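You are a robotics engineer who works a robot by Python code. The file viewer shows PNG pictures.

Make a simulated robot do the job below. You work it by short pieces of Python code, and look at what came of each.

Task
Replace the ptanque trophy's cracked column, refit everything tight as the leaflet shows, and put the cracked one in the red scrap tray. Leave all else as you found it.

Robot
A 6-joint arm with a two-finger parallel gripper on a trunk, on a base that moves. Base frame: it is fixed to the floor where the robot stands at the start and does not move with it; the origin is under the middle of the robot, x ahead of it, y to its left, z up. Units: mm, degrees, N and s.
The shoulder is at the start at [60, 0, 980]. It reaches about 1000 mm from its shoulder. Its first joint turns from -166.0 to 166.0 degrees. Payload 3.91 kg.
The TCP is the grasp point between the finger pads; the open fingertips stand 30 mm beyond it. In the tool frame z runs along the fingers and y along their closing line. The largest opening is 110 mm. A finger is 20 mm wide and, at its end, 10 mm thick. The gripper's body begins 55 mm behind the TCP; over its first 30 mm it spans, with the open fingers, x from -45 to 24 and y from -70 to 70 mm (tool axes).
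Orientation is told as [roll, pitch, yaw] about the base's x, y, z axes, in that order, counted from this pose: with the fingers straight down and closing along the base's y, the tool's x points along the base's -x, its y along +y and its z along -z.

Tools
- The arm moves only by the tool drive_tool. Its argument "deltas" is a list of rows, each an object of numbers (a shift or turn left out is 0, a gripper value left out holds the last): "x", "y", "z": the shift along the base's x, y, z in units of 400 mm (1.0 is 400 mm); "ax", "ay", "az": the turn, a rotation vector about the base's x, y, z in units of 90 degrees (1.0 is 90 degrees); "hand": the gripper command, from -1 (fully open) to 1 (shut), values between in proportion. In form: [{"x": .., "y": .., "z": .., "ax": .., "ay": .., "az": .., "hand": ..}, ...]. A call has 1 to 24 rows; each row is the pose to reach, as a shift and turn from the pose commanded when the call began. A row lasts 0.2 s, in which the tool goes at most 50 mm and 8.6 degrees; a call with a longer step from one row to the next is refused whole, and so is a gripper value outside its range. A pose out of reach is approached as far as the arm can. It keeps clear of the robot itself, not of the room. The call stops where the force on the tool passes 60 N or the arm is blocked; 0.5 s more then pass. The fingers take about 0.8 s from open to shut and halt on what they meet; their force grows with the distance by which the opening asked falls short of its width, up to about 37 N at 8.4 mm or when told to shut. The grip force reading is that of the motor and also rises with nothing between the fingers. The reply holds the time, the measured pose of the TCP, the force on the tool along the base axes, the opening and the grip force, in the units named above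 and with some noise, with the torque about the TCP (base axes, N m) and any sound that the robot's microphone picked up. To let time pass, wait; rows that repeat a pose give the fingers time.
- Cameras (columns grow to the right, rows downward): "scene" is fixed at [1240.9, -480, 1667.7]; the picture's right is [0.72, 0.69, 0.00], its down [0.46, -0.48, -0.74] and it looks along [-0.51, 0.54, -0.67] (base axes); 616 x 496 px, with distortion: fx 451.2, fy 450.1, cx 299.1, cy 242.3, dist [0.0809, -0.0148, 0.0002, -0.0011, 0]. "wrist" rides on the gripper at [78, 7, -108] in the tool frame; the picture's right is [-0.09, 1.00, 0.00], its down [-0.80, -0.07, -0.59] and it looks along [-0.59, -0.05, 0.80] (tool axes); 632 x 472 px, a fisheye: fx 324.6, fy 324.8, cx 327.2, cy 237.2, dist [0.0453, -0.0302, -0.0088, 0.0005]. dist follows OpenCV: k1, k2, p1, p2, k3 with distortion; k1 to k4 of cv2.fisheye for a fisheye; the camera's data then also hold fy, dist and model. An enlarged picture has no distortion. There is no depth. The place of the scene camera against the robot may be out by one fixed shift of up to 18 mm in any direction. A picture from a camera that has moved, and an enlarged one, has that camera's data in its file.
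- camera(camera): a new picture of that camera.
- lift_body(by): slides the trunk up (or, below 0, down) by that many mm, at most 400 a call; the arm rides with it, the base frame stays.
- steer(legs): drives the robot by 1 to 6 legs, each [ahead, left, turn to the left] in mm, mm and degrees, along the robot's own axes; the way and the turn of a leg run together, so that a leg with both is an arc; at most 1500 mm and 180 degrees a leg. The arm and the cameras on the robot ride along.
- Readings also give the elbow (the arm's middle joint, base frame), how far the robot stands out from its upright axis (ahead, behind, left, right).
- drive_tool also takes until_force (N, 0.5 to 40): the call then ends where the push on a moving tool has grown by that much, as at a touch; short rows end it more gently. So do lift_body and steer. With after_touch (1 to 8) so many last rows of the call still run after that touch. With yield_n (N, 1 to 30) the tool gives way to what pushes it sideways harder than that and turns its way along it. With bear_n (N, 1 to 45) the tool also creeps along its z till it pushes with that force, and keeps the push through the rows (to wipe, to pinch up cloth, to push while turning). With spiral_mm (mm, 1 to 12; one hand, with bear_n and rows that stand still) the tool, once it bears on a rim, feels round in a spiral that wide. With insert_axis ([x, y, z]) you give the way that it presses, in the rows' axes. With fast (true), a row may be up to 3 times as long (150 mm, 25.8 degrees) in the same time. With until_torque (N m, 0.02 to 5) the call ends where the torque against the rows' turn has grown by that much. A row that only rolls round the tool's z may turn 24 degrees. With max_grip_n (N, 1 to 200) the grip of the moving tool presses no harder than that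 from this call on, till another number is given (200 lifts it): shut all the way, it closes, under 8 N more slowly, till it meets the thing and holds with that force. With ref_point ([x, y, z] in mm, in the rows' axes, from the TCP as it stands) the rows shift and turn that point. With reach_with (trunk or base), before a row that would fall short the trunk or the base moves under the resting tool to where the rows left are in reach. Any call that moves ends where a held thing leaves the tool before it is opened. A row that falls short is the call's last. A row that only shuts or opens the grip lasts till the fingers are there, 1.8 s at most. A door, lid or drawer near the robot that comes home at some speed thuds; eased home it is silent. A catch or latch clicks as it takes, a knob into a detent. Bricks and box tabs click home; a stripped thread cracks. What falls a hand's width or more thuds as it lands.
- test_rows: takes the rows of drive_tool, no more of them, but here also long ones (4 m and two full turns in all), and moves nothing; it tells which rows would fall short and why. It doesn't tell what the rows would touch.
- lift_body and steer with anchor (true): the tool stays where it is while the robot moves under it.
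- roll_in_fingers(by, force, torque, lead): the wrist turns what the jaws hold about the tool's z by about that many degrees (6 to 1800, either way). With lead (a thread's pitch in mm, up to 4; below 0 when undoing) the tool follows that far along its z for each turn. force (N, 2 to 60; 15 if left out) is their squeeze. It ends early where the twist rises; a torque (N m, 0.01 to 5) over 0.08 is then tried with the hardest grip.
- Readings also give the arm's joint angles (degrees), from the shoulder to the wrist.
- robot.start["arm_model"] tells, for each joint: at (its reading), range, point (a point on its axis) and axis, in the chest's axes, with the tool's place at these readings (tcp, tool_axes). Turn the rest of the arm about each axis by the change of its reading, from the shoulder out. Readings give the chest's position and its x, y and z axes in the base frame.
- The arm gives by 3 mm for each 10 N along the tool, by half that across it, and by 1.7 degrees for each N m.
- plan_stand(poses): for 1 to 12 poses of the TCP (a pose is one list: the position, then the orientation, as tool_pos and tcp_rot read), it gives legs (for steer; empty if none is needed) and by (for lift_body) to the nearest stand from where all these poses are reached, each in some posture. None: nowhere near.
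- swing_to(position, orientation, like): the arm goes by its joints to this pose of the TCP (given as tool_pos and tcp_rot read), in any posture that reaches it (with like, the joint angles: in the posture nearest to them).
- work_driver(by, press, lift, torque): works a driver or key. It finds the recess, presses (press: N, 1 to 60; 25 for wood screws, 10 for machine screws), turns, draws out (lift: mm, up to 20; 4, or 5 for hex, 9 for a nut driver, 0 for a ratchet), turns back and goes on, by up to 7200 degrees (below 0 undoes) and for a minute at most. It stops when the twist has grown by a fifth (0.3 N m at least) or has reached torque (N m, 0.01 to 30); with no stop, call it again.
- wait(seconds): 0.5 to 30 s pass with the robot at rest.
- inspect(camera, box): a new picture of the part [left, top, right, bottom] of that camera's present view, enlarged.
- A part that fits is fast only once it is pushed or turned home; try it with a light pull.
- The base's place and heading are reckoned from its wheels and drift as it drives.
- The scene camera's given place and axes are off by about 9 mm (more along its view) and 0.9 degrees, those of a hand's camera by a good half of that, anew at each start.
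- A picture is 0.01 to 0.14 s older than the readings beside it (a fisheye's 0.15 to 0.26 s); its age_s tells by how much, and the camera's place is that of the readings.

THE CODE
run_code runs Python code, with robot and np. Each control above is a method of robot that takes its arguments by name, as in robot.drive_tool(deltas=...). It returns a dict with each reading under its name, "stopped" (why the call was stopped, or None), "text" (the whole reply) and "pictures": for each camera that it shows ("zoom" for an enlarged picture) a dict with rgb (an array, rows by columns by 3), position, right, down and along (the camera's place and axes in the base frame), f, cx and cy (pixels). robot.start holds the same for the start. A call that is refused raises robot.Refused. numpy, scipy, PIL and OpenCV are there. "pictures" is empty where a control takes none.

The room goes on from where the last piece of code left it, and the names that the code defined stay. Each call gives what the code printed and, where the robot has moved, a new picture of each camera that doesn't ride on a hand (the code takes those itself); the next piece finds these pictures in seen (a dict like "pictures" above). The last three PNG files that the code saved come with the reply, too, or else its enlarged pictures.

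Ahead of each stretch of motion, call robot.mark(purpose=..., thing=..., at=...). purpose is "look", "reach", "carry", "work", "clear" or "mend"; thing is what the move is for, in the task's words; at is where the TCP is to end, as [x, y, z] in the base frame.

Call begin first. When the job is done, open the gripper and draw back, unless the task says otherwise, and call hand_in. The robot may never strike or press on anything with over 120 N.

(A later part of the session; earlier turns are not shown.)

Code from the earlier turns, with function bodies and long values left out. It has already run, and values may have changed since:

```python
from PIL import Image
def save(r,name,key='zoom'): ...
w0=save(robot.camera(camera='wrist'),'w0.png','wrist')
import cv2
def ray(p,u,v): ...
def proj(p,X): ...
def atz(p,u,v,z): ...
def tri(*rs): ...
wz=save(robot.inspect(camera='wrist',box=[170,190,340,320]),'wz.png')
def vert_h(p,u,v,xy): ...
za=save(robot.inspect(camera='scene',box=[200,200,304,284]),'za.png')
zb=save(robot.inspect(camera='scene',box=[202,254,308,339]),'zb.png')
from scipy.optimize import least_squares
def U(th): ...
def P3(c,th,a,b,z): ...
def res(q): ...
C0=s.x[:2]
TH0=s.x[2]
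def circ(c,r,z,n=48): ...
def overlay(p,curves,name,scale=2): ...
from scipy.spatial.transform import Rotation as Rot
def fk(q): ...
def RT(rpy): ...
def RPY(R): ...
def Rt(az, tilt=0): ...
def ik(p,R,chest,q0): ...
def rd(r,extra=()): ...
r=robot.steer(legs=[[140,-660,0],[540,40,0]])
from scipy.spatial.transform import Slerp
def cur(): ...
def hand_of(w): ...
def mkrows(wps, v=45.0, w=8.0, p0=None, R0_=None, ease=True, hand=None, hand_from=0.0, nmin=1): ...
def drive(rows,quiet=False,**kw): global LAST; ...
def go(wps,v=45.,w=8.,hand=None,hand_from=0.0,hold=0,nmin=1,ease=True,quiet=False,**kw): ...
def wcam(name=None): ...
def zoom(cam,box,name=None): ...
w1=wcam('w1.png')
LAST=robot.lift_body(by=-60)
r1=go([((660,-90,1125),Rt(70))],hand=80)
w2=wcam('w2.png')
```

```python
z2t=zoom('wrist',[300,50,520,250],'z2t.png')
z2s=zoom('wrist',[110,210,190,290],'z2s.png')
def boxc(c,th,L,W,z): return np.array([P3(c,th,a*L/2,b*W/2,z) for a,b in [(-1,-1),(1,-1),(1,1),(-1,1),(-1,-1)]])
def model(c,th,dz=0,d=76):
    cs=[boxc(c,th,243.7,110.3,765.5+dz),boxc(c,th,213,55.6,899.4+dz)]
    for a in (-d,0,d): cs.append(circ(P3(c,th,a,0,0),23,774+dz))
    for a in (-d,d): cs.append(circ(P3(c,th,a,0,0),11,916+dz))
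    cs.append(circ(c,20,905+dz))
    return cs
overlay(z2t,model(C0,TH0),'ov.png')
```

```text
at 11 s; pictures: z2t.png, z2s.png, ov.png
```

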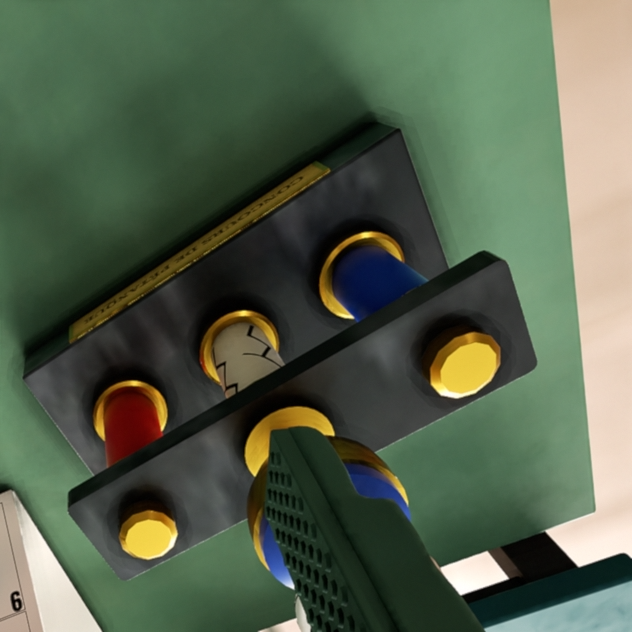

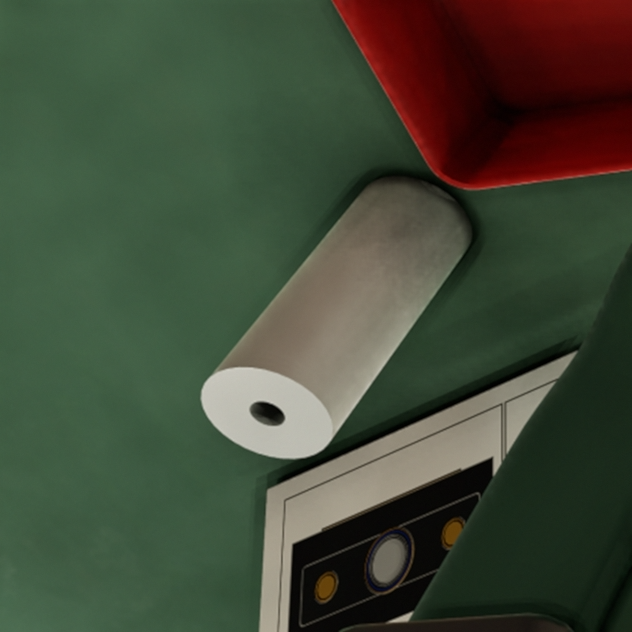

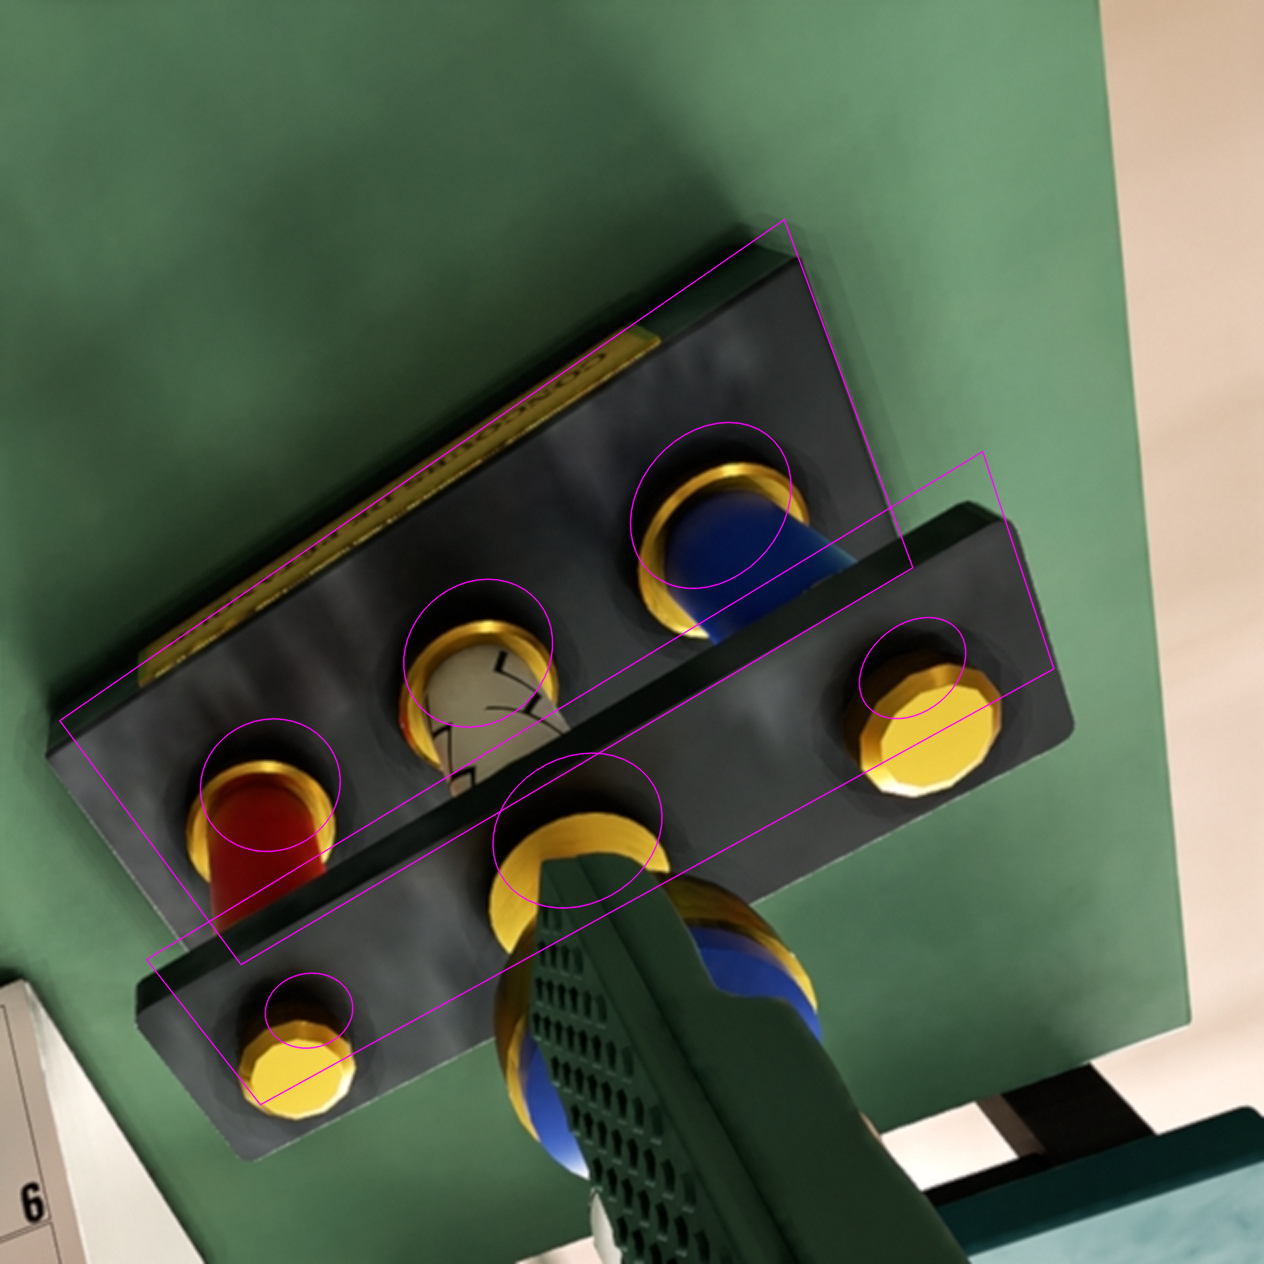

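```python
def res2(q):
    c=q[:2];th=q[2];dz=q[3];r=[]
    for (a,b,z),uv in [((-121.8,-55.1,765.5),(399,128)),((121.8,-55.1,765.5),(23,377)),((-76,0,916.5),(465,368)),((76,0,916.5),(148,535)),((-106.5,27.8,899.4),(539,367)),((106.5,27.8,899.4),(125,582)),((-106.5,-27.8,899.4),(505,259)),((106.5,-27.8,899.4),(66,509))]:
        r+=list(proj(z2t,P3(c,th,a,b,z+dz))[0]-uv)
    return r
s=least_squares(res2,[598,30,9.6,5]); print(s.x,s.fun)
```

```text
[603.8  23.6   8.6  20.7] [ 0.8  1.5 -0.1  0.8  1.2  0.4  1.6  2.  -1.1  0.5 -1.4 -0.4 -0.7 -2.8
 -0.3 -1.4]
at 11 s; pictures: none, as the robot has not moved
```

```python
r2=go([((603,22,1112),Rt(99))])
w3=wcam('w3.png')
z3t=zoom('wrist',[200,20,450,270],'z3t.png')
```

```text
{'clock': 12.3, 'tool_pos': [603.7, 21.8, 1110.3], 'tcp_rot': [-0.1, 0.3, 98.8], 'wrist_force': [-0.2, 0.9, -0.3], 'ft_torque': [-0.01, -0.02, 0.02], 'grip_width': 80.1, 'gripper_force': 0.1, 'joint angles': [-108.2, 50.3, 0.0, 18.5, 0.1, 111.4, 8.7], 'stopped': None}
at 12 s; pictures: scene, w3.png, z3t.png
```

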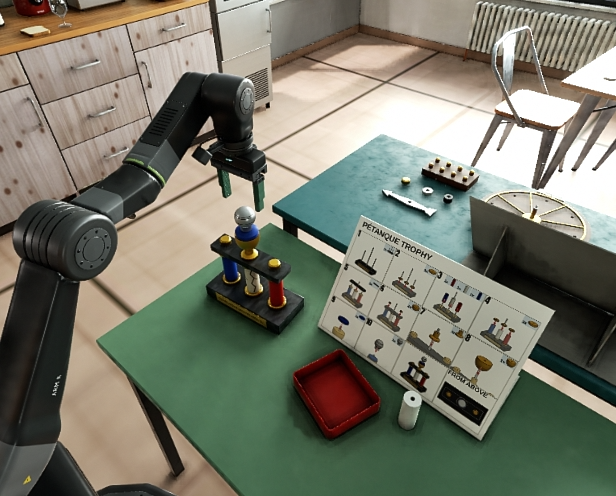

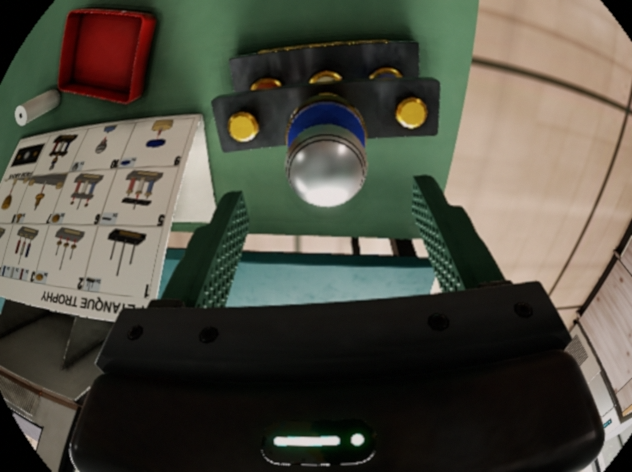

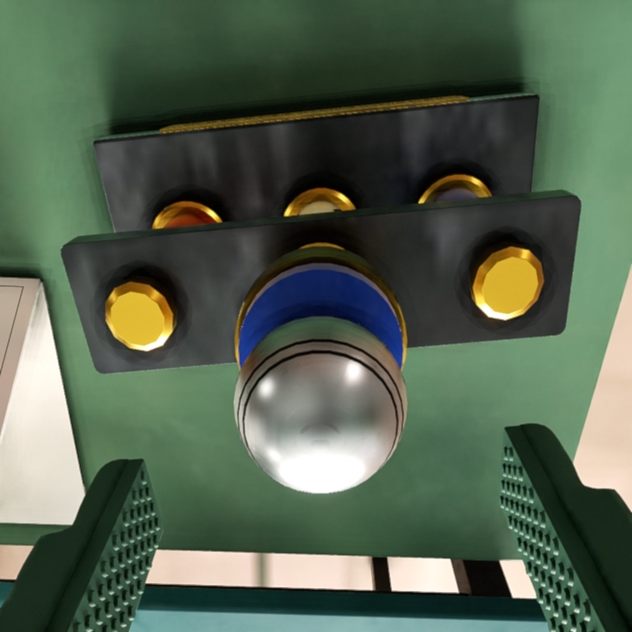

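```python
zfl=zoom('wrist',[200,170,280,250],'zfl.png')
zfr=zoom('wrist',[385,160,465,240],'zfr.png')
zs3=zoom('scene',[185,135,305,235],'zs3.png')
def toolpts(r,pts):
    return np.array(r['tool_pos'])+np.array(pts,float)@RT(r['tcp_rot']).T
print(proj(zfl,toolpts(r2,[(10,-40,30),(-10,-40,30),(10,-40,0)])),proj(zfr,toolpts(r2,[(10,40,30),(-10,40,30),(10,40,0)])))
print(proj(zs3,toolpts(r2,[(10,-40,30),(-10,-40,30),(10,40,30),(-10,40,30)])))
for p,r_ in ((w1,r),(w2,r1),(w3,r2)):
    Rr=RT(r_['tcp_rot']); print(Rr.T@(p['position']-np.array(r_['tool_pos'])), np.round(Rr.T@p['along']*1000), np.round(Rr.T@p['right']*1000))
```

```text
[[336.5 144.1]
 [406.7 397. ]
 [219.4 394. ]] [[159.  129.2]
 [142.2 388.4]
 [268.6 361.6]]
[[371.9 347.1]
 [400.9 324.2]
 [230.3 284.5]
 [260.  263.2]]
[  79.3    6.  -107.7] [-590.  -52.  806.] [-87. 996.   1.]
[  77.7    6.6 -108. ] [-591.  -55.  805.] [-90. 996.   1.]
[  77.7    8.  -109.4] [-592.  -51.  804.] [-88. 996.  -2.]
at 12 s; pictures: zfl.png, zfr.png, zs3.png
```

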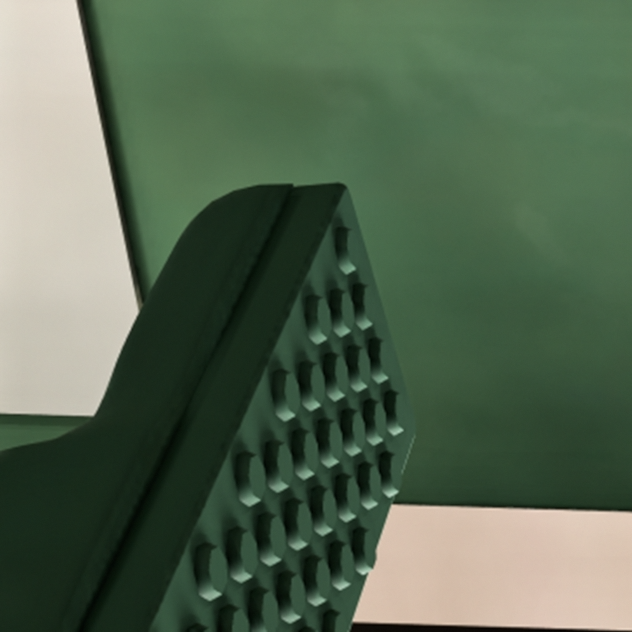

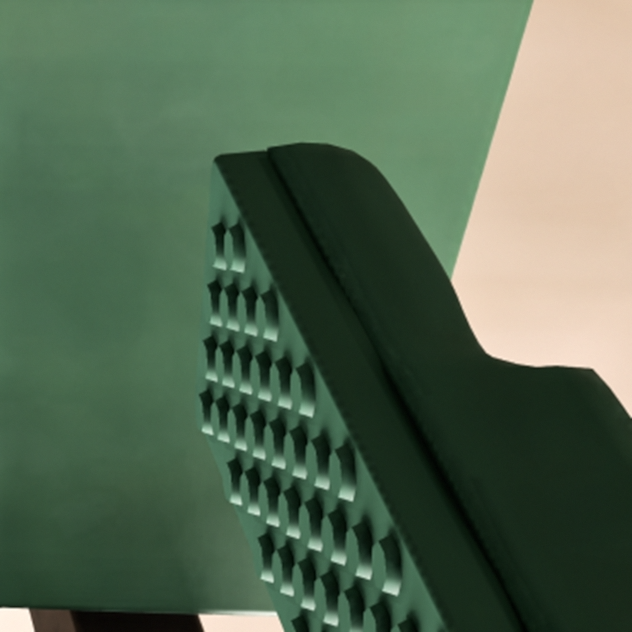

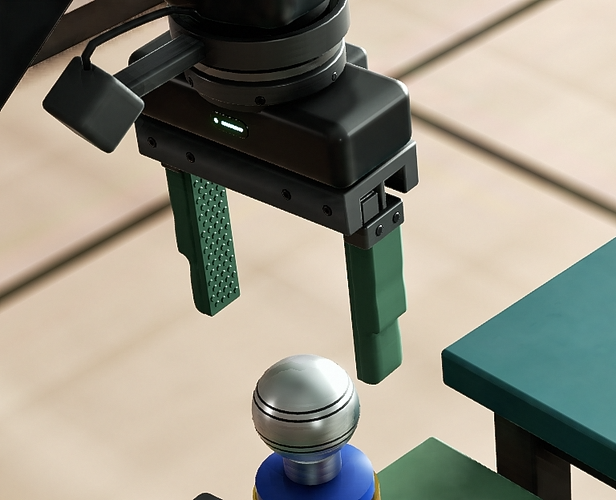

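```python
np.set_printoptions(precision=2,suppress=True)
for i in range(4):
    p=wcam(); print(p['position'],p['along']*1000,p['right']*1000)
zb3=zoom('wrist',[275,85,380,215],'zb3.png')
zn1=zoom('wrist',[205,85,285,165],'zn1.png')
zn2=zoom('wrist',[370,68,450,148],'zn2.png')
```

```text
[ 607.4  -55.7 1220.1] [ -38.4  588.9 -807.3] [-997.9  -65.5   -0.3]
[ 607.4  -55.7 1220.1] [ -38.4  588.9 -807.3] [-997.9  -65.5   -0.3]
[ 607.4  -55.7 1220.1] [ -38.4  588.9 -807.3] [-997.9  -65.5   -0.3]
[ 607.4  -55.7 1220.1] [ -38.4  588.9 -807.3] [-997.9  -65.5   -0.3]
at 12 s; pictures: zb3.png, zn1.png, zn2.png
```

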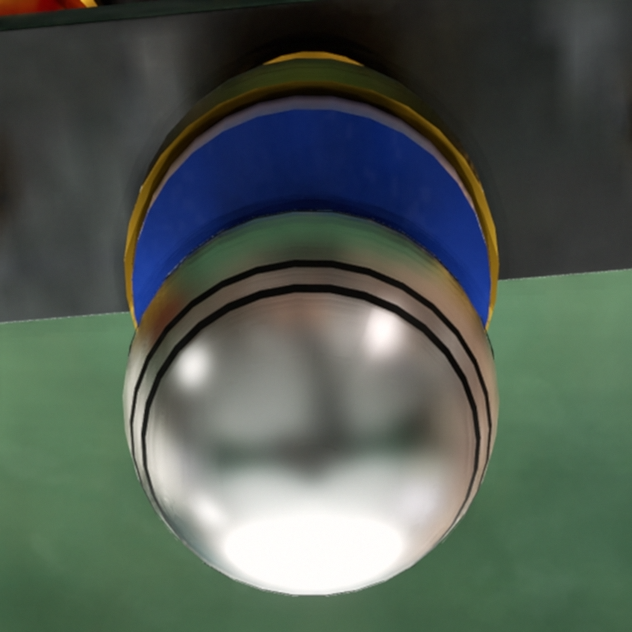

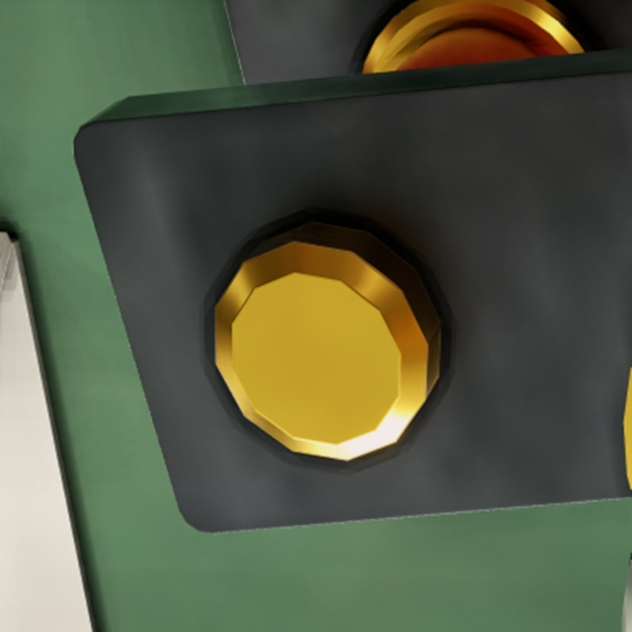

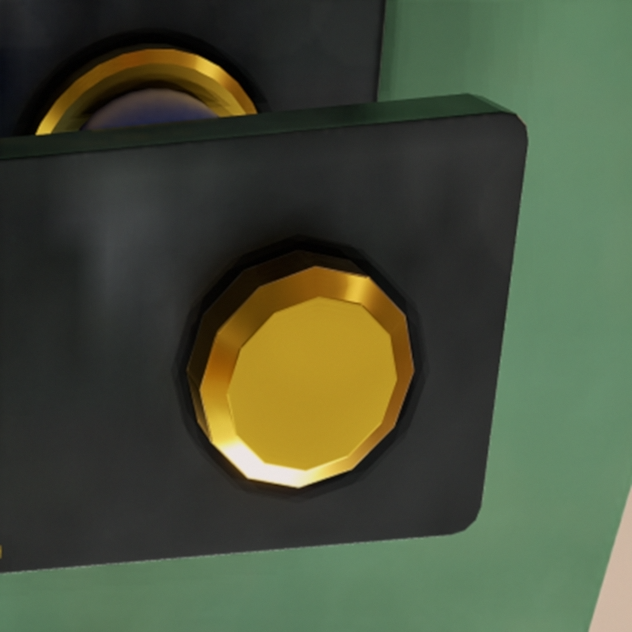

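```python
zsp=zoom('scene',[365,370,455,445],'zsp.png')
z3s=zoom('wrist',[5,75,75,145],'z3s.png')
POSELOG=[(r,w1),(r1,w2),(r2,w3)]
def camR(p):
    M=np.stack([p['right'],p['down'],p['along']],1); u,_,vt=np.linalg.svd(M); return u@vt
def upd_mount():
    global MT,MR
    ts=[];rs=[]
    for r_,p in POSELOG:
        Rr=RT(r_['tcp_rot']); rs.append(Rr.T@camR(p))
    MR=Rot.from_matrix(np.array(rs)).mean().as_matrix()
    for r_,p in POSELOG:
        Rr=camR(p)@MR.T; ts.append(Rr.T@(p['position']-np.array(r_['tool_pos'])))
    MT=np.mean(ts,0)
upd_mount(); print(MT,MR)
def toolof(w):
    Rr=camR(w)@MR.T; return w['position']-Rr@MT,Rr
def corr(p,w,d):
    # p: picture (maybe zoom) taken with wrist pose w; d: mount correction in tool frame (t mm, rotvec deg)
    _,Rr=toolof(w); Q=Rot.from_rotvec(Rr@np.radians(d[3:])).as_matrix()
    q=dict(p); q['position']=p['position']+Rr@d[:3]
    for k in('right','down','along'): q[k]=Q@p[k]
    return q
def corrS(p,d):
    Q=Rot.from_rotvec(np.radians(d[3:])).as_matrix(); q=dict(p); q['position']=p['position']+d[:3]
    for k in('right','down','along'): q[k]=Q@p[k]
    return q
print({k:v for k,v in zb3.items() if k!='rgb'})
```

```text
[  78.25    6.9  -108.37] [[-0.09 -0.8  -0.59]
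 [ 1.   -0.07 -0.05]
 [ 0.   -0.59  0.81]]
{'position': array([ 607.4,  -55.7, 1220.1]), 'right': array([-1.  , -0.07, -0.  ]), 'down': array([-0.05,  0.81,  0.59]), 'along': array([-0.04,  0.59, -0.81]), 'f': 1444.9, 'cx': 314.2, 'cy': 730.6, 'age_s': 0.208}
at 12 s; pictures: zsp.png, z3s.png
```

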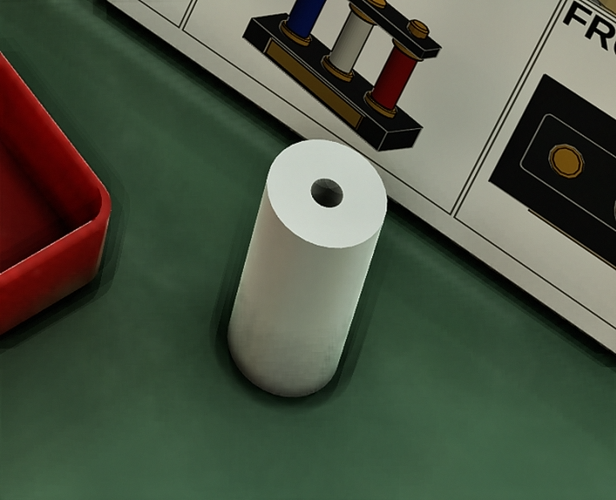

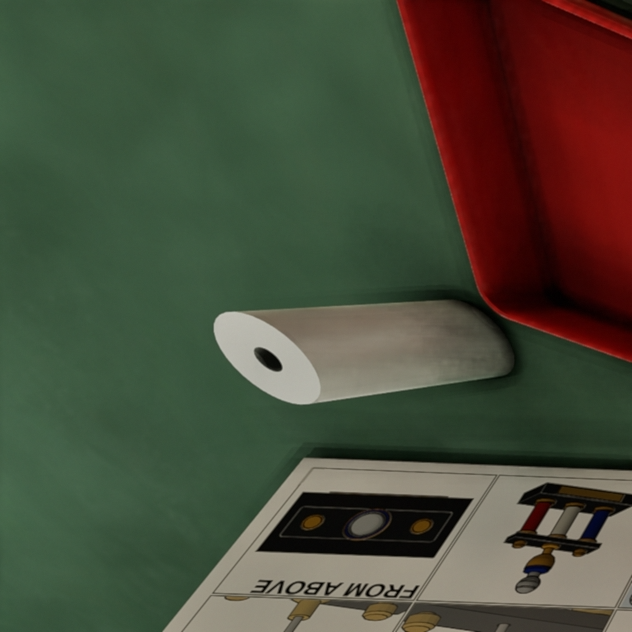

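```python
# observations: name -> list of (picture, wrist pose or None for scene, uv)
OBS={
'nutL':[(za,None,(149,229)),(z2t,w2,(465,368)),(zn2,w3,(312,384))],
'nutR':[(za,None,(440,370)),(z2t,w2,(148,535)),(zn1,w3,(316,359))],
'ball':[(za,None,(264,98)),(zs3,None,(306,408)),(zb3,w3,(311,403))],
'bFL':[(zb,None,(21,186)),(z2t,w2,(399,128)),(z3t,w3,(538,95))],
'bFR':[(zb,None,(445,420)),(z2t,w2,(23,377)),(z3t,w3,(94,142))],
'spare':[(zsp,None,(327,193)),(z2s,w2,(267,413)),(z3s,w3,(268,359))],
'tcorner':[(za,None,(413,134)),(z2t,w2,(595,512))],
'leafR':[(z2s,w2,(267,489)),(z3s,w3,(304,458))],
}
FOBS=[(zfl,w3,80.1,(10,-1,30),(345,184)),(zfl,w3,80.1,(-10,-1,30),(415,436)),(zfr,w3,80.1,(10,1,30),(216,155)),(zfr,w3,80.1,(-10,1,30),(203,433)),
      (wz,w0,110,(10,-1,30),(186,96)),(wz,w0,110,(-10,-1,30),(225,210))]
SFOBS=[(zs3,w3,80.1,(10,1,30),(211,316)),(zs3,w3,80.1,(-10,1,30),(240,293))]
def angres(p,X,uv): return (proj(p,X)[0]-np.array(uv))/p['f']*np.linalg.norm(np.array(X)-p['position'])
def BA(verbose=True,extra=None):
    global DW,DS,PTS,PAD
    names=list(OBS); X0=[tri(*[ray(p,*uv) for p,w,uv in OBS[n]])[0] for n in names]
    def f(q,show=False):
        dw=q[:6];ds=q[6:12];pad=q[12:15];X=q[15:].reshape(-1,3);out=[]
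        for n,x in zip(names,X):
            for p,w,uv in OBS[n]:
                pc=corrS(p,ds) if w is None else corr(p,w,dw)
                e=angres(pc,x,uv); out+=list(e/(0.7 if w is None else 0.2+np.linalg.norm(x-p['position'])/1000))
                if show: print(n,'S' if w is None else 'W',e)
        for k,(p,w,g,(a,sg,c),uv) in enumerate(FOBS+SFOBS):
            tp,Rr=toolof(w); x=tp+Rr@np.array([a*(1+pad[2]/10),sg*(g/2+pad[0]),c+pad[1]])
            isS=k>=len(FOBS)
            e=angres(corrS(p,ds) if isS else corr(p,w,dw),x,uv); out+=list(e/(0.7 if isS else 0.25))
            if show: print('finger',e)
        out+=list(dw[:3]/4)+list(dw[3:]/0.4)+list(ds[:3]/15)+list(ds[3:]/0.8)+list(pad/np.array([0.7,0.7,0.7]))
        if extra: out+=list(extra(dict(zip(names,X))))
        return np.array(out)
    s=least_squares(f,np.r_[np.zeros(15),np.ravel(X0)])
    DW=s.x[:6];DS=s.x[6:12];PAD=s.x[12:15];PTS=dict(zip(names,s.x[15:].reshape(-1,3)))
    sd=np.sqrt(np.diag(np.linalg.inv(s.jac.T@s.jac)))
    if verbose: f(s.x,True)
    print('DW',DW,sd[:6],'\nDS',DS,'PAD',PAD,'cost',s.cost)
    for i,n in enumerate(names): print(n,PTS[n],sd[15+3*i:18+3*i])
def ex(X):
    m=(X['nutL']+X['nutR'])/2
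    return [(X['nutL'][2]-X['nutR'][2])/0.5,(X['bFL'][2]-X['bFR'][2])/0.5,(m[0]-X['ball'][0])/0.8,(m[1]-X['ball'][1])/0.8]
BA(extra=ex)
```

```text
nutL S [0.03 0.29]
nutL W [ 1.02 -0.57]
nutL W [-1.01  0.09]
nutR S [-0.66  0.53]
nutR W [0.16 0.81]
nutR W [ 0.05 -0.19]
ball S [-0.19  0.42]
ball S [-0.24 -0.01]
ball W [-0.1   0.21]
bFL S [ 0.18 -0.01]
bFL W [ 0.1  -0.24]
bFL W [-0.13  0.06]
bFR S [-0.87  0.45]
bFR W [0.16 0.37]
bFR W [-0.27  0.31]
spare S [ 0.45 -0.51]
spare W [-0.41 -0.34]
spare W [ 0.18 -0.23]
tcorner S [ 0.13 -0.36]
tcorner W [-0.23 -0.44]
leafR W [-0.09  0.17]
leafR W [ 0.08 -0.08]
finger [-0.02 -0.25]
finger [ 0.01 -0.04]
finger [0.34 0.64]
finger [-0.33 -0.51]
finger [-0.07 -0.33]
finger [0.17 0.44]
finger [ 0.31 -0.55]
finger [ 0.86 -0.22]
DW [ 1.26 -1.12  1.3  -0.06 -0.09 -0.17] [0.73 0.54 1.18 0.15 0.1  0.13] 
DS [ 9.17 15.9   7.8  -0.56  0.9  -0.01] PAD [ 1.43 -0.02  0.14] cost 25.160494941755378
nutL [529.18   8.6  939.27] [0.52 0.65 1.58]
nutR [678.84  31.71 939.14] [0.63 0.81 1.56]
ball [ 603.78   19.96 1042.26] [0.38 0.64 1.29]
bFL [493.86 -52.97 791.77] [0.74 0.66 2.44]
bFR [730.68 -15.38 791.74] [1.17 0.94 2.41]
spare [1081.64   13.54  846.79] [2.71 1.55 2.34]
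tcorner [393.6  274.45 755.3 ] [2.96 4.71 5.91]
leafR [1208.52   79.53  761.83] [5.61 2.34 4.07]
at 12 s; pictures: none, as the robot has not moved
```

```python
WLAST=w3; FRESH=[id(r2)]
def now():
    global WLAST
    if FRESH[0]!=id(LAST):
        WLAST=wcam(); FRESH[0]=id(LAST); KEEP.append(LAST)
        POSELOG.append((LAST,{k:v for k,v in WLAST.items() if k!='rgb'}))
    return toolof(WLAST)
KEEP=[r2]
cur=now
def st(tag=''):
    p,R=now(); print(tag,'pose',p,RPY(R))
    return p,R
CEN=np.array([603.9,20.1]); TH=8.8
go([((CEN[0],CEN[1],1047),Rt(98.8))],v=30,hand=66)
st()
w4=WLAST; Image.fromarray(w4['rgb']).save('w4.png')
zb4=zoom('wrist',[240,130,420,310],'zb4.png')
```

```text
{'clock': 13.4, 'tool_pos': [605.7, 20.7, 1048.1], 'tcp_rot': [0.3, 0.1, 98.9], 'wrist_force': [-0.2, 0.1, -0.8], 'ft_torque': [-0.03, 0.01, -0.03], 'grip_width': 66.2, 'gripper_force': 0.1, 'joint angles': [-108.0, 47.8, 0.0, 33.0, 0.2, 99.0, 8.5], 'stopped': None}
 pose [ 605.5    19.49 1046.98] [ 0.21  0.02 98.76]
at 13 s; pictures: scene, w4.png, zb4.png
```

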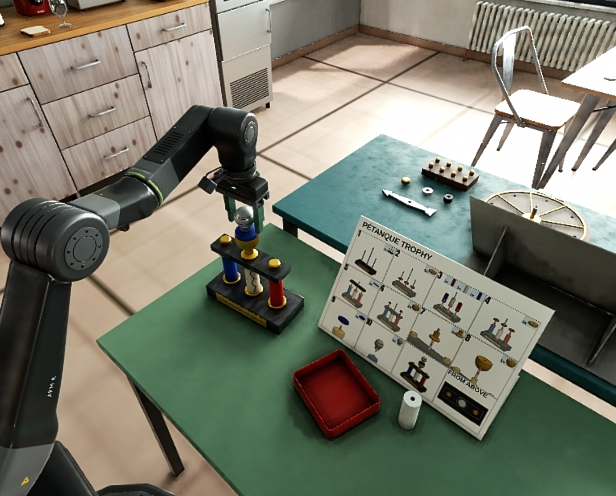

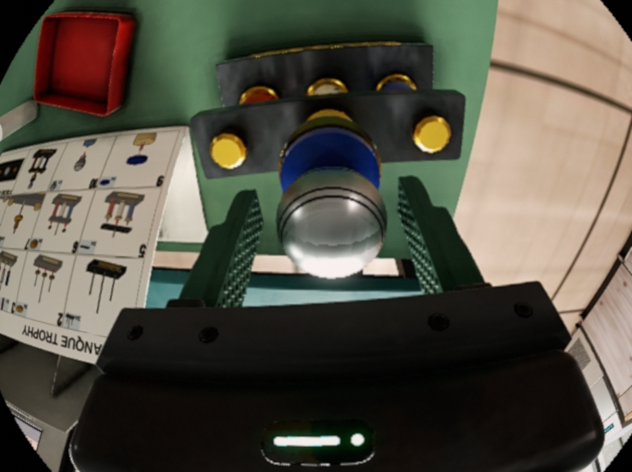

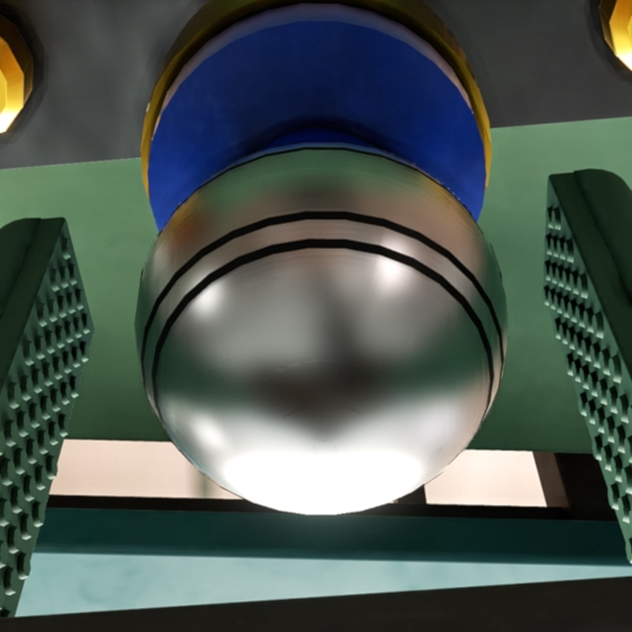

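```python
zn14=zoom('wrist',[195,115,265,185],'zn14.png')
zn24=zoom('wrist',[397,98,467,168],'zn24.png')
def blobc(p,seed,tol=28):
    im=cv2.GaussianBlur(np.ascontiguousarray(p['rgb']),(0,0),1.2)
    m=np.zeros((im.shape[0]+2,im.shape[1]+2),np.uint8)
    cv2.floodFill(im.copy(),m,tuple(int(a) for a in seed),0,(tol,)*3,(tol,)*3,4|cv2.FLOODFILL_MASK_ONLY|cv2.FLOODFILL_FIXED_RANGE|(255<<8))
    ys,xs=np.nonzero(m[1:-1,1:-1]); return xs.mean(),ys.mean(),len(xs)
z4t=zoom('wrist',[190,10,470,290],'z4t.png')
```

```text
at 13 s; pictures: zn14.png, zn24.png, z4t.png
```

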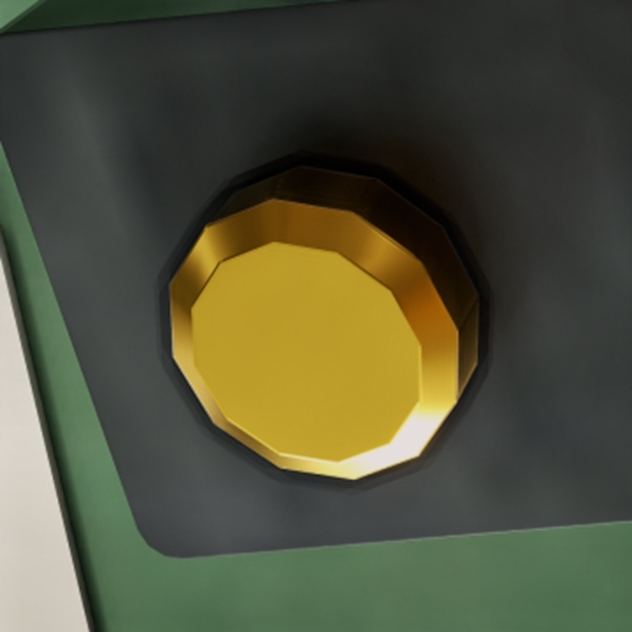

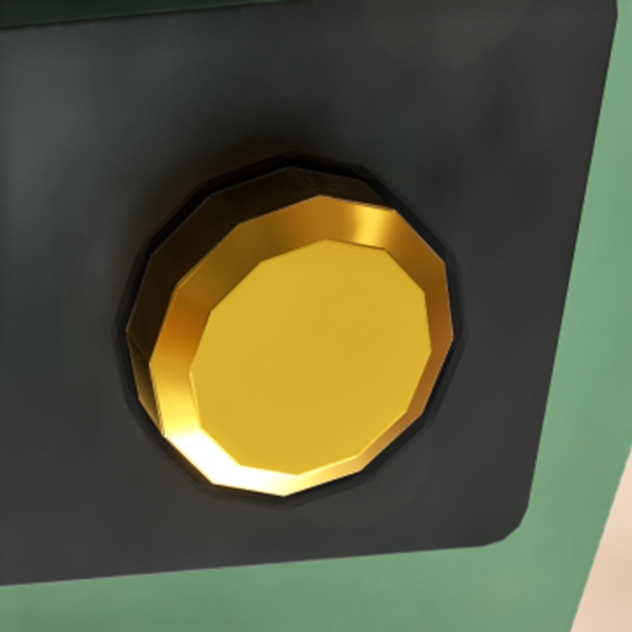

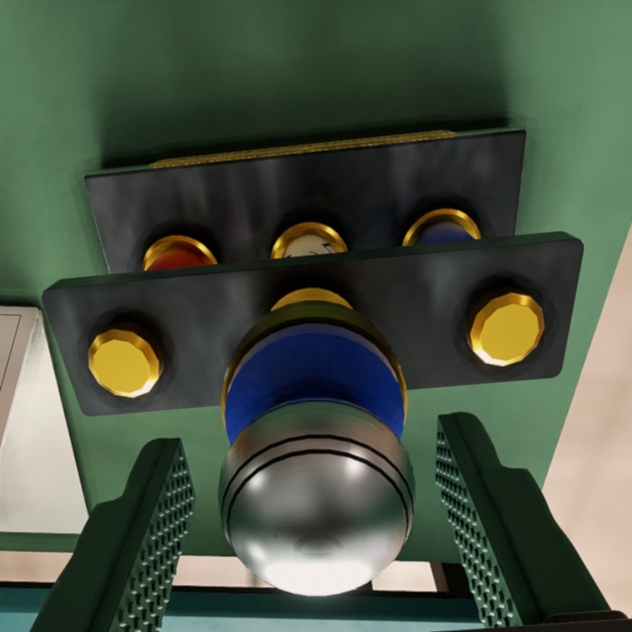

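```python
print(blobc(zn14,(306,352)),blobc(zn24,(310,357)),blobc(zn1,(316,359)),blobc(zn2,(312,384)),blobc(z2t,(465,368)),blobc(z2t,(148,535)))
OBS['nutR'].append((zn14,w4,(306,352))); OBS['nutL'].append((zn24,w4,(310.5,357.5)))
OBS['ball'].append((zb4,w4,(322,331)))
OBS['bFL'].append((z4t,w4,(526,130))); OBS['bFR'].append((z4t,w4,(84,176)))
FOBS+=[(zb4,w4,66.2,(10,-1,30),(66,218)),(zb4,w4,66.2,(10,1,30),(550,175))]
upd_mount(); print(MT)
BA(extra=ex)
```

```text
(np.float64(308.19151590767314), np.float64(353.3271865252651), 40075) (np.float64(306.8067081604426), np.float64(358.3956662056247), 43380) (np.float64(316.1908507909363), np.float64(360.189696451475), 23390) (np.float64(309.8608122475016), np.float64(383.02309164363174), 23515) (np.float64(467.3801900950475), np.float64(367.59329664832416), 1999) (np.float64(147.71451483560546), np.float64(538.0689655172414), 1247)
[  78.58    7.08 -108.06]
nutL S [0.23 0.75]
nutL W [ 0.75 -1.72]
nutL W [-1.57 -1.56]
nutL W [0.48 2.22]
nutR S [-0.99  0.94]
nutR W [ 0.39 -0.15]
nutR W [ 0.4  -1.76]
nutR W [-0.54  2.03]
ball S [-0.22  1.6 ]
ball S [-0.27  1.17]
ball W [-0.13 -1.64]
ball W [0.11 1.79]
bFL S [ 0.64 -0.13]
bFL W [-0.91 -0.59]
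bFL W [-0.77 -1.34]
bFL W [1.25 1.48]
bFR S [-1.45  0.55]
bFR W [-0.24 -0.44]
bFR W [ 0.17 -1.55]
bFR W [-0.6  2.3]
spare S [ 0.64 -0.85]
spare W [-2.15  1.25]
spare W [ 1.25 -1.06]
tcorner S [ 0.16 -0.44]
tcorner W [-0.28 -0.54]
leafR W [-1.37  2.84]
leafR W [ 1.24 -1.38]
finger [ 0.07 -0.25]
finger [ 0.14 -0.07]
finger [0.19 0.4 ]
finger [-0.32 -0.71]
finger [-0.06 -0.28]
finger [0.2  0.44]
finger [-0.2  -0.27]
finger [0.18 0.25]
finger [ 0.51 -1.93]
finger [ 0.72 -1.59]
DW [-1.05 -0.28  2.04  0.17  0.36  0.11] [0.62 0.41 1.09 0.12 0.09 0.11] 
DS [ 6.01 15.12 15.14 -0.95  0.58 -0.3 ] PAD [ 0.93  0.22 -0.01] cost 137.90043471948164
nutL [530.3    8.04 936.48] [0.43 0.56 1.47]
nutR [679.6   30.67 936.27] [0.49 0.71 1.45]
ball [ 604.01   19.85 1038.84] [0.26 0.59 1.2 ]
bFL [495.4  -54.18 789.24] [0.6  0.53 2.14]
bFR [732.04 -18.   789.22] [0.93 0.78 2.12]
spare [1084.62   10.7   845.95] [2.32 1.37 2.16]
tcorner [395.7  274.88 749.12] [2.79 4.34 5.5 ]
leafR [1207.76   74.47  764.44] [5.23 2.12 3.92]
at 13 s; pictures: none, as the robot has not moved
```

```python
def wait(s=0.5,quiet=False):
    global LAST
    LAST=robot.wait(seconds=s)
    if not quiet: rd(LAST)
    return LAST
wait(0.5); st()
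zn14b=zoom('wrist',[195,115,265,185]); zn24b=zoom('wrist',[397,98,467,168])
print(blobc(zn14b,(306,352)),blobc(zn24b,(310,357)))
print(w4['position'],WLAST['position'])
```

```text
{'clock': 13.9, 'tool_pos': [605.6, 20.8, 1048.1], 'tcp_rot': [0.3, 0.1, 98.9], 'wrist_force': [0.2, -0.9, 0.4], 'ft_torque': [-0.02, -0.02, 0.01], 'grip_width': 66.2, 'gripper_force': 0.0, 'joint angles': [-108.0, 47.8, 0.0, 33.0, 0.2, 99.1, 8.5], 'stopped': None}
 pose [ 605.38   19.96 1047.33] [ 0.23  0.06 98.79]
(np.float64(298.9739652541956), np.float64(392.0767754318618), 40638) (np.float64(321.68176050223735), np.float64(397.22369153364946), 44919)
[ 611.   -58.8 1155.4] [ 610.8  -58.6 1155.5]
at 14 s; pictures: scene, 055_zoom.png, 056_zoom.png
```

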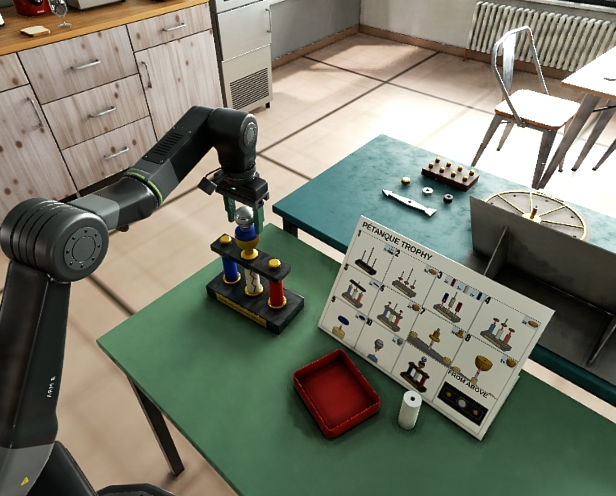

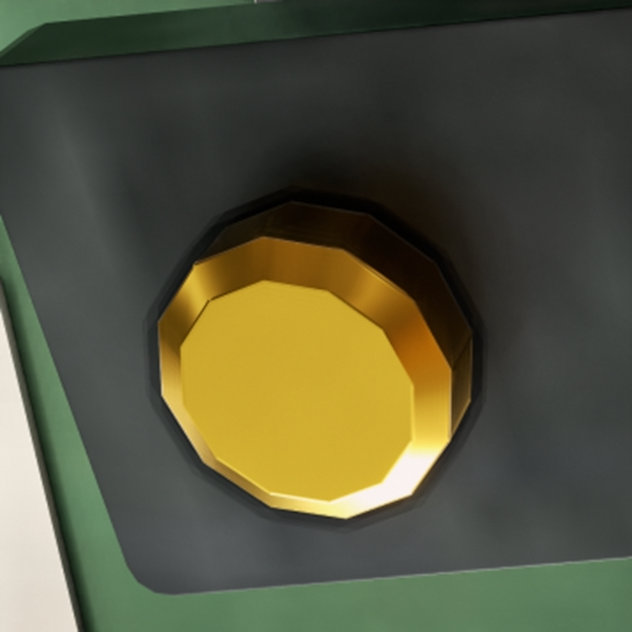

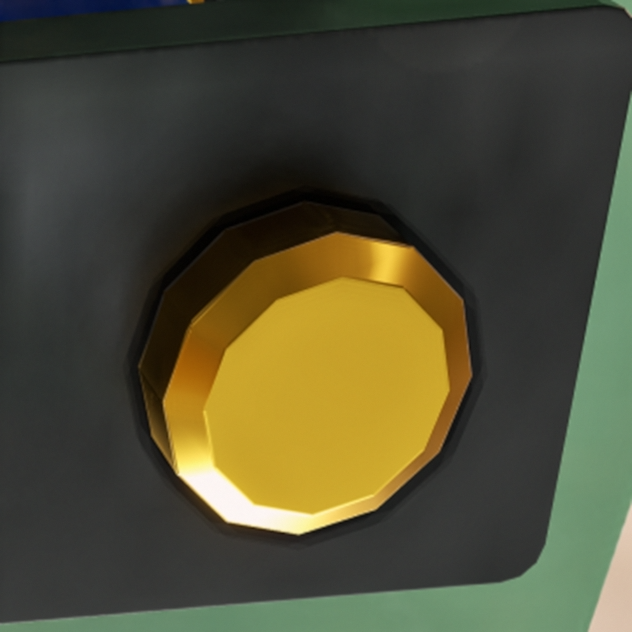

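```python
w4=WLAST
zb4=zoom('wrist',[240,140,420,320],'zb4.png')
z4t=zoom('wrist',[190,10,470,290],'z4t.png')
zs4=zoom('scene',[200,180,300,260],'zs4.png')
```

```text
at 14 s; pictures: zb4.png, z4t.png, zs4.png
```

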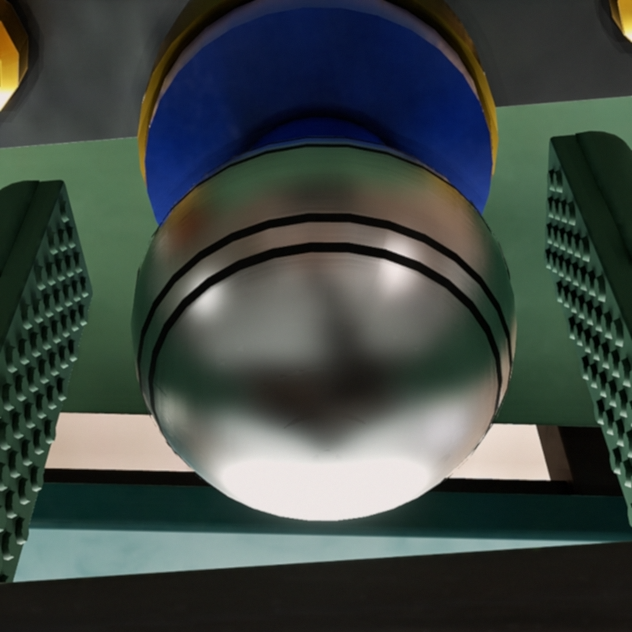

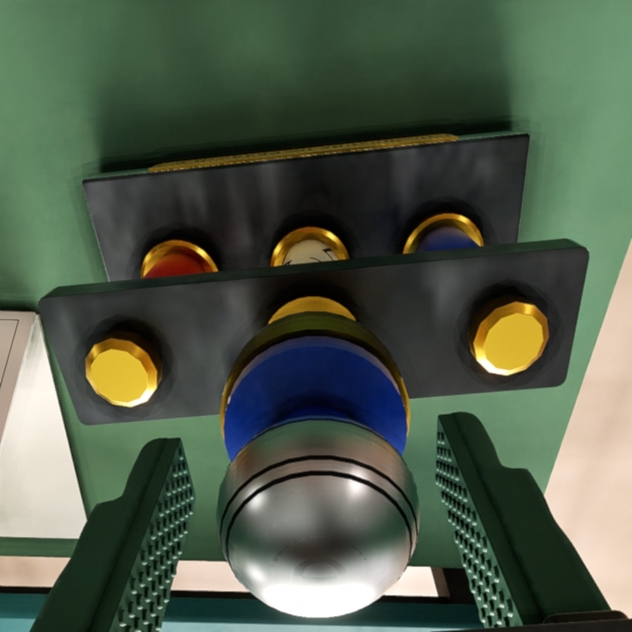

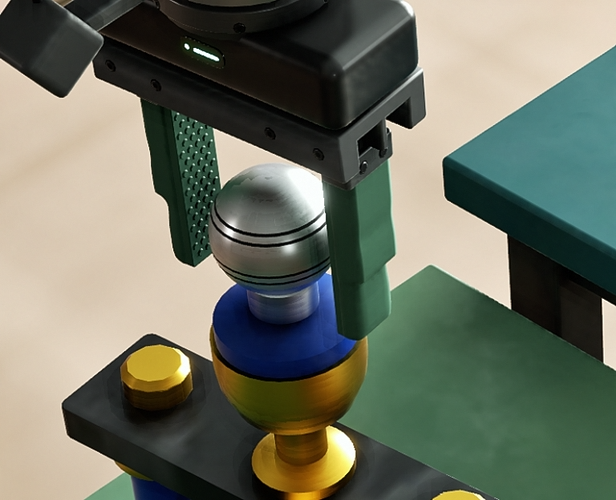

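```python
OBS['nutR'][-1]=(zn14b,w4,(297,391)); OBS['nutL'][-1]=(zn24b,w4,(326,396))
OBS['ball'][-1]=(zb4,w4,(324.5,330.5))
OBS['bFL'][-1]=(z4t,w4,(529,134)); OBS['bFR'][-1]=(z4t,w4,(82,181))
FOBS[-2:]=[(z4t,w4,66.2,(10,-1,30),(180,438)),(z4t,w4,66.2,(10,1,30),(438.5,415.5)),(zb4,w4,66.2,(-10,-1,30),(92,294))]
SFOBS=[(zs4,w4,66.2,(10,1,30),(194,267))]
LAG=[w2,w3]
def BA(verbose=True,extra=None):
    global DW,DS,PTS,PAD
    names=list(OBS); X0=[tri(*[ray(p,*uv) for p,w,uv in OBS[n]])[0] for n in names]
    nl=len(LAG)*6
    def f(q,show=False):
        dw=q[:6];ds=q[6:12];pad=q[12:15];lag=q[15:15+nl].reshape(-1,6);X=q[15+nl:].reshape(-1,3);out=[]
        for n,x in zip(names,X):
            for p,w,uv in OBS[n]:
                d=dw
                for i,l in enumerate(LAG):
                    if w is l: d=dw+lag[i]
                pc=corrS(p,ds) if w is None else corr(p,w,d)
                e=angres(pc,x,uv); out+=list(e/(0.7 if w is None else 0.1+np.linalg.norm(x-p['position'])/1000))
                if show: print(n,'S' if w is None else 'W',e)
        for k,(p,w,g,(a,sg,c),uv) in enumerate(FOBS+SFOBS):
            tp,Rr=toolof(w); x=tp+Rr@np.array([a*(1+pad[2]/10),sg*(g/2+pad[0]),c+pad[1]])
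            isS=k>=len(FOBS)
            e=angres(corrS(p,ds) if isS else corr(p,w,dw),x,uv); out+=list(e/(0.7 if isS else 0.3))
            if show: print('finger',e)
        out+=list(dw[:3]/4)+list(dw[3:]/0.4)+list(ds[:3]/15)+list(ds[3:]/0.8)+list(pad/np.array([1.,0.7,0.7]))+list((lag/np.array([3,3,2,.3,.3,.8])).ravel())
        if extra: out+=list(extra(dict(zip(names,X))))
        return np.array(out)
    s=least_squares(f,np.r_[np.zeros(15+nl),np.ravel(X0)])
    DW=s.x[:6];DS=s.x[6:12];PAD=s.x[12:15];PTS=dict(zip(names,s.x[15+nl:].reshape(-1,3)))
    sd=np.sqrt(np.diag(np.linalg.inv(s.jac.T@s.jac)))
    if verbose: f(s.x,True)
    print('DW',DW,sd[:6],'\nDS',DS,'PAD',PAD,'lag',s.x[15:15+nl],'cost',s.cost)
    for i,n in enumerate(names): print(n,PTS[n],sd[15+nl+3*i:18+nl+3*i])
BA(extra=ex)
pc=corr(zb4,w4,DW); d=np.linalg.norm(PTS['ball']-pc['position']); a=np.arccos(ray(pc,133,330)[1]@ray(pc,517,330)[1])/2; print('ball dia',2*d*np.sin(a))
```

```text
nutL S [0.13 0.07]
nutL W [ 0.51 -0.46]
nutL W [-0.4  -0.13]
nutL W [-0.07  0.16]
nutR S [-0.56  0.47]
nutR W [-0.    0.72]
nutR W [ 0.22 -0.18]
nutR W [-0.01 -0.05]
ball S [0.05 0.17]
ball S [-0.01 -0.26]
ball W [0.01 0.13]
ball W [-0.06 -0.07]
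bFL S [ 0.29 -0.23]
bFL W [-0.58  0.21]
bFL W [ 0.39 -0.02]
bFL W [ 0.21 -0.05]
bFR S [-0.99  0.72]
bFR W [-0.07  0.16]
bFR W [-0.01  0.13]
bFR W [-0.06  0.24]
spare S [ 0.42 -0.46]
spare W [-0.1  -0.58]
spare W [-0.03 -0.01]
tcorner S [ 0.07 -0.2 ]
tcorner W [-0.1  -0.19]
leafR W [ 0.11 -0.23]
leafR W [-0.1   0.11]
finger [-0.  -0.2]
finger [ 0.09 -0.12]
finger [0.21 0.46]
finger [-0.35 -0.76]
finger [-0.23 -0.22]
finger [0.08 0.39]
finger [ 0.04 -0.24]
finger [0.16 0.18]
finger [0.06 0.42]
finger [ 0.58 -0.27]
DW [-0.11 -0.45  3.09  0.12 -0.18  0.07] [0.97 0.62 1.38 0.19 0.26 0.16] 
DS [-0.17 13.91  7.13 -0.45  0.61 -0.32] PAD [ 0.77 -0.07 -0.05] lag [ 0.43  2.2  -1.08  0.04  0.02  0.04 -0.74  0.21  0.1   0.06  0.21  0.05] cost 19.98303649590714
nutL [530.     9.59 940.14] [0.9  0.85 2.06]
nutR [678.55  32.1  940.04] [0.69 0.94 2.05]
ball [ 603.73   20.45 1042.89] [0.27 0.83 1.42]
bFL [495.24 -51.13 793.1 ] [1.49 1.25 3.61]
bFR [730.58 -15.03 793.18] [1.34 1.23 3.6 ]
spare [1079.67   12.29  849.31] [4.7  1.94 3.69]
tcorner [396.25 275.96 755.31] [4.19 5.87 7.35]
leafR [1206.57   77.13  765.28] [8.81 3.19 6.62]
ball dia 47.13625426085201
at 14 s; pictures: none, as the robot has not moved
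```

```python
def row(d=(0,0,0),rv=(0,0,0),hand=None):
    o=dict(x=d[0]/400,y=d[1]/400,z=d[2]/400,ax=rv[0]/90,ay=rv[1]/90,az=rv[2]/90); o={k:float(v) for k,v in o.items()}
    if hand is not None: o['hand']=hand_of(hand)
    return o
def delta(p,R=None):
    p0,R0_=now(); rv=np.zeros(3) if R is None else Rot.from_matrix(R@R0_.T).as_rotvec(degrees=True)
    return np.array(p,float)-p0,rv
CEN=np.array([603.8,20.5]); TH=8.6
d,rv=delta((CEN[0],CEN[1],1047.3),Rt(98.8))
drive([row(d,rv,56),row(d,rv,56),row(d,rv,0),row(d,rv,0),row(d,rv,0),row(d,rv,0)])
r=wait(0.6); st(); print(r['text'])
```

```text
{'clock': 15.5, 'tool_pos': [604.6, 20.1, 1046.8], 'tcp_rot': [0.0, 0.0, 98.7], 'wrist_force': [1.7, -1.3, 2.1], 'ft_torque': [0.05, 0.0, -0.02], 'grip_width': 46.5, 'gripper_force': 37.3, 'joint angles': [-108.2, 48.2, 0.0, 32.6, 0.0, 99.2, 8.7], 'stopped': None}
{'clock': 16.1, 'tool_pos': [604.6, 20.1, 1046.8], 'tcp_rot': [0.0, 0.0, 98.7], 'wrist_force': [2.6, -1.6, 1.8], 'ft_torque': [0.07, -0.23, -0.02], 'grip_width': 46.5, 'gripper_force': 37.2, 'joint angles': [-108.2, 48.2, 0.0, 32.6, 0.0, 99.2, 8.7], 'stopped': None}
 pose [ 604.1    20.7  1046.86] [-0.09 -0.07 98.82]
clock: 16.1
tool_pos: [604.6, 20.1, 1046.8]
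tcp_rot: [0.0, 0.0, 98.7]
wrist_force: [2.6, -1.6, 1.8]
mean force: [1.95, -1.71, 2.39]
ft_torque: [0.07, -0.23, -0.02]
grip_width: 46.5
gripper_force: 37.2
joint angles: [-108.2, 48.2, 0.0, 32.6, 0.0, 99.2, 8.7]
elbow: [649.5, -346.6, 1243.9]
trunk travel left (down, up): [-335.0, 205.0]
robot x, y, heading: [676.2, -622.6, -0.6]
stands out: [280.0, 280.0, 688.0, 280.0]
chest position: [677.6, -619.3, 919.5]
chest axes: [[0.9999, -0.0129, 0.0009], [0.0129, 0.9999, -0.0018], [-0.0009, 0.0018, 1.0]]
at 16 s; pictures: scene
```

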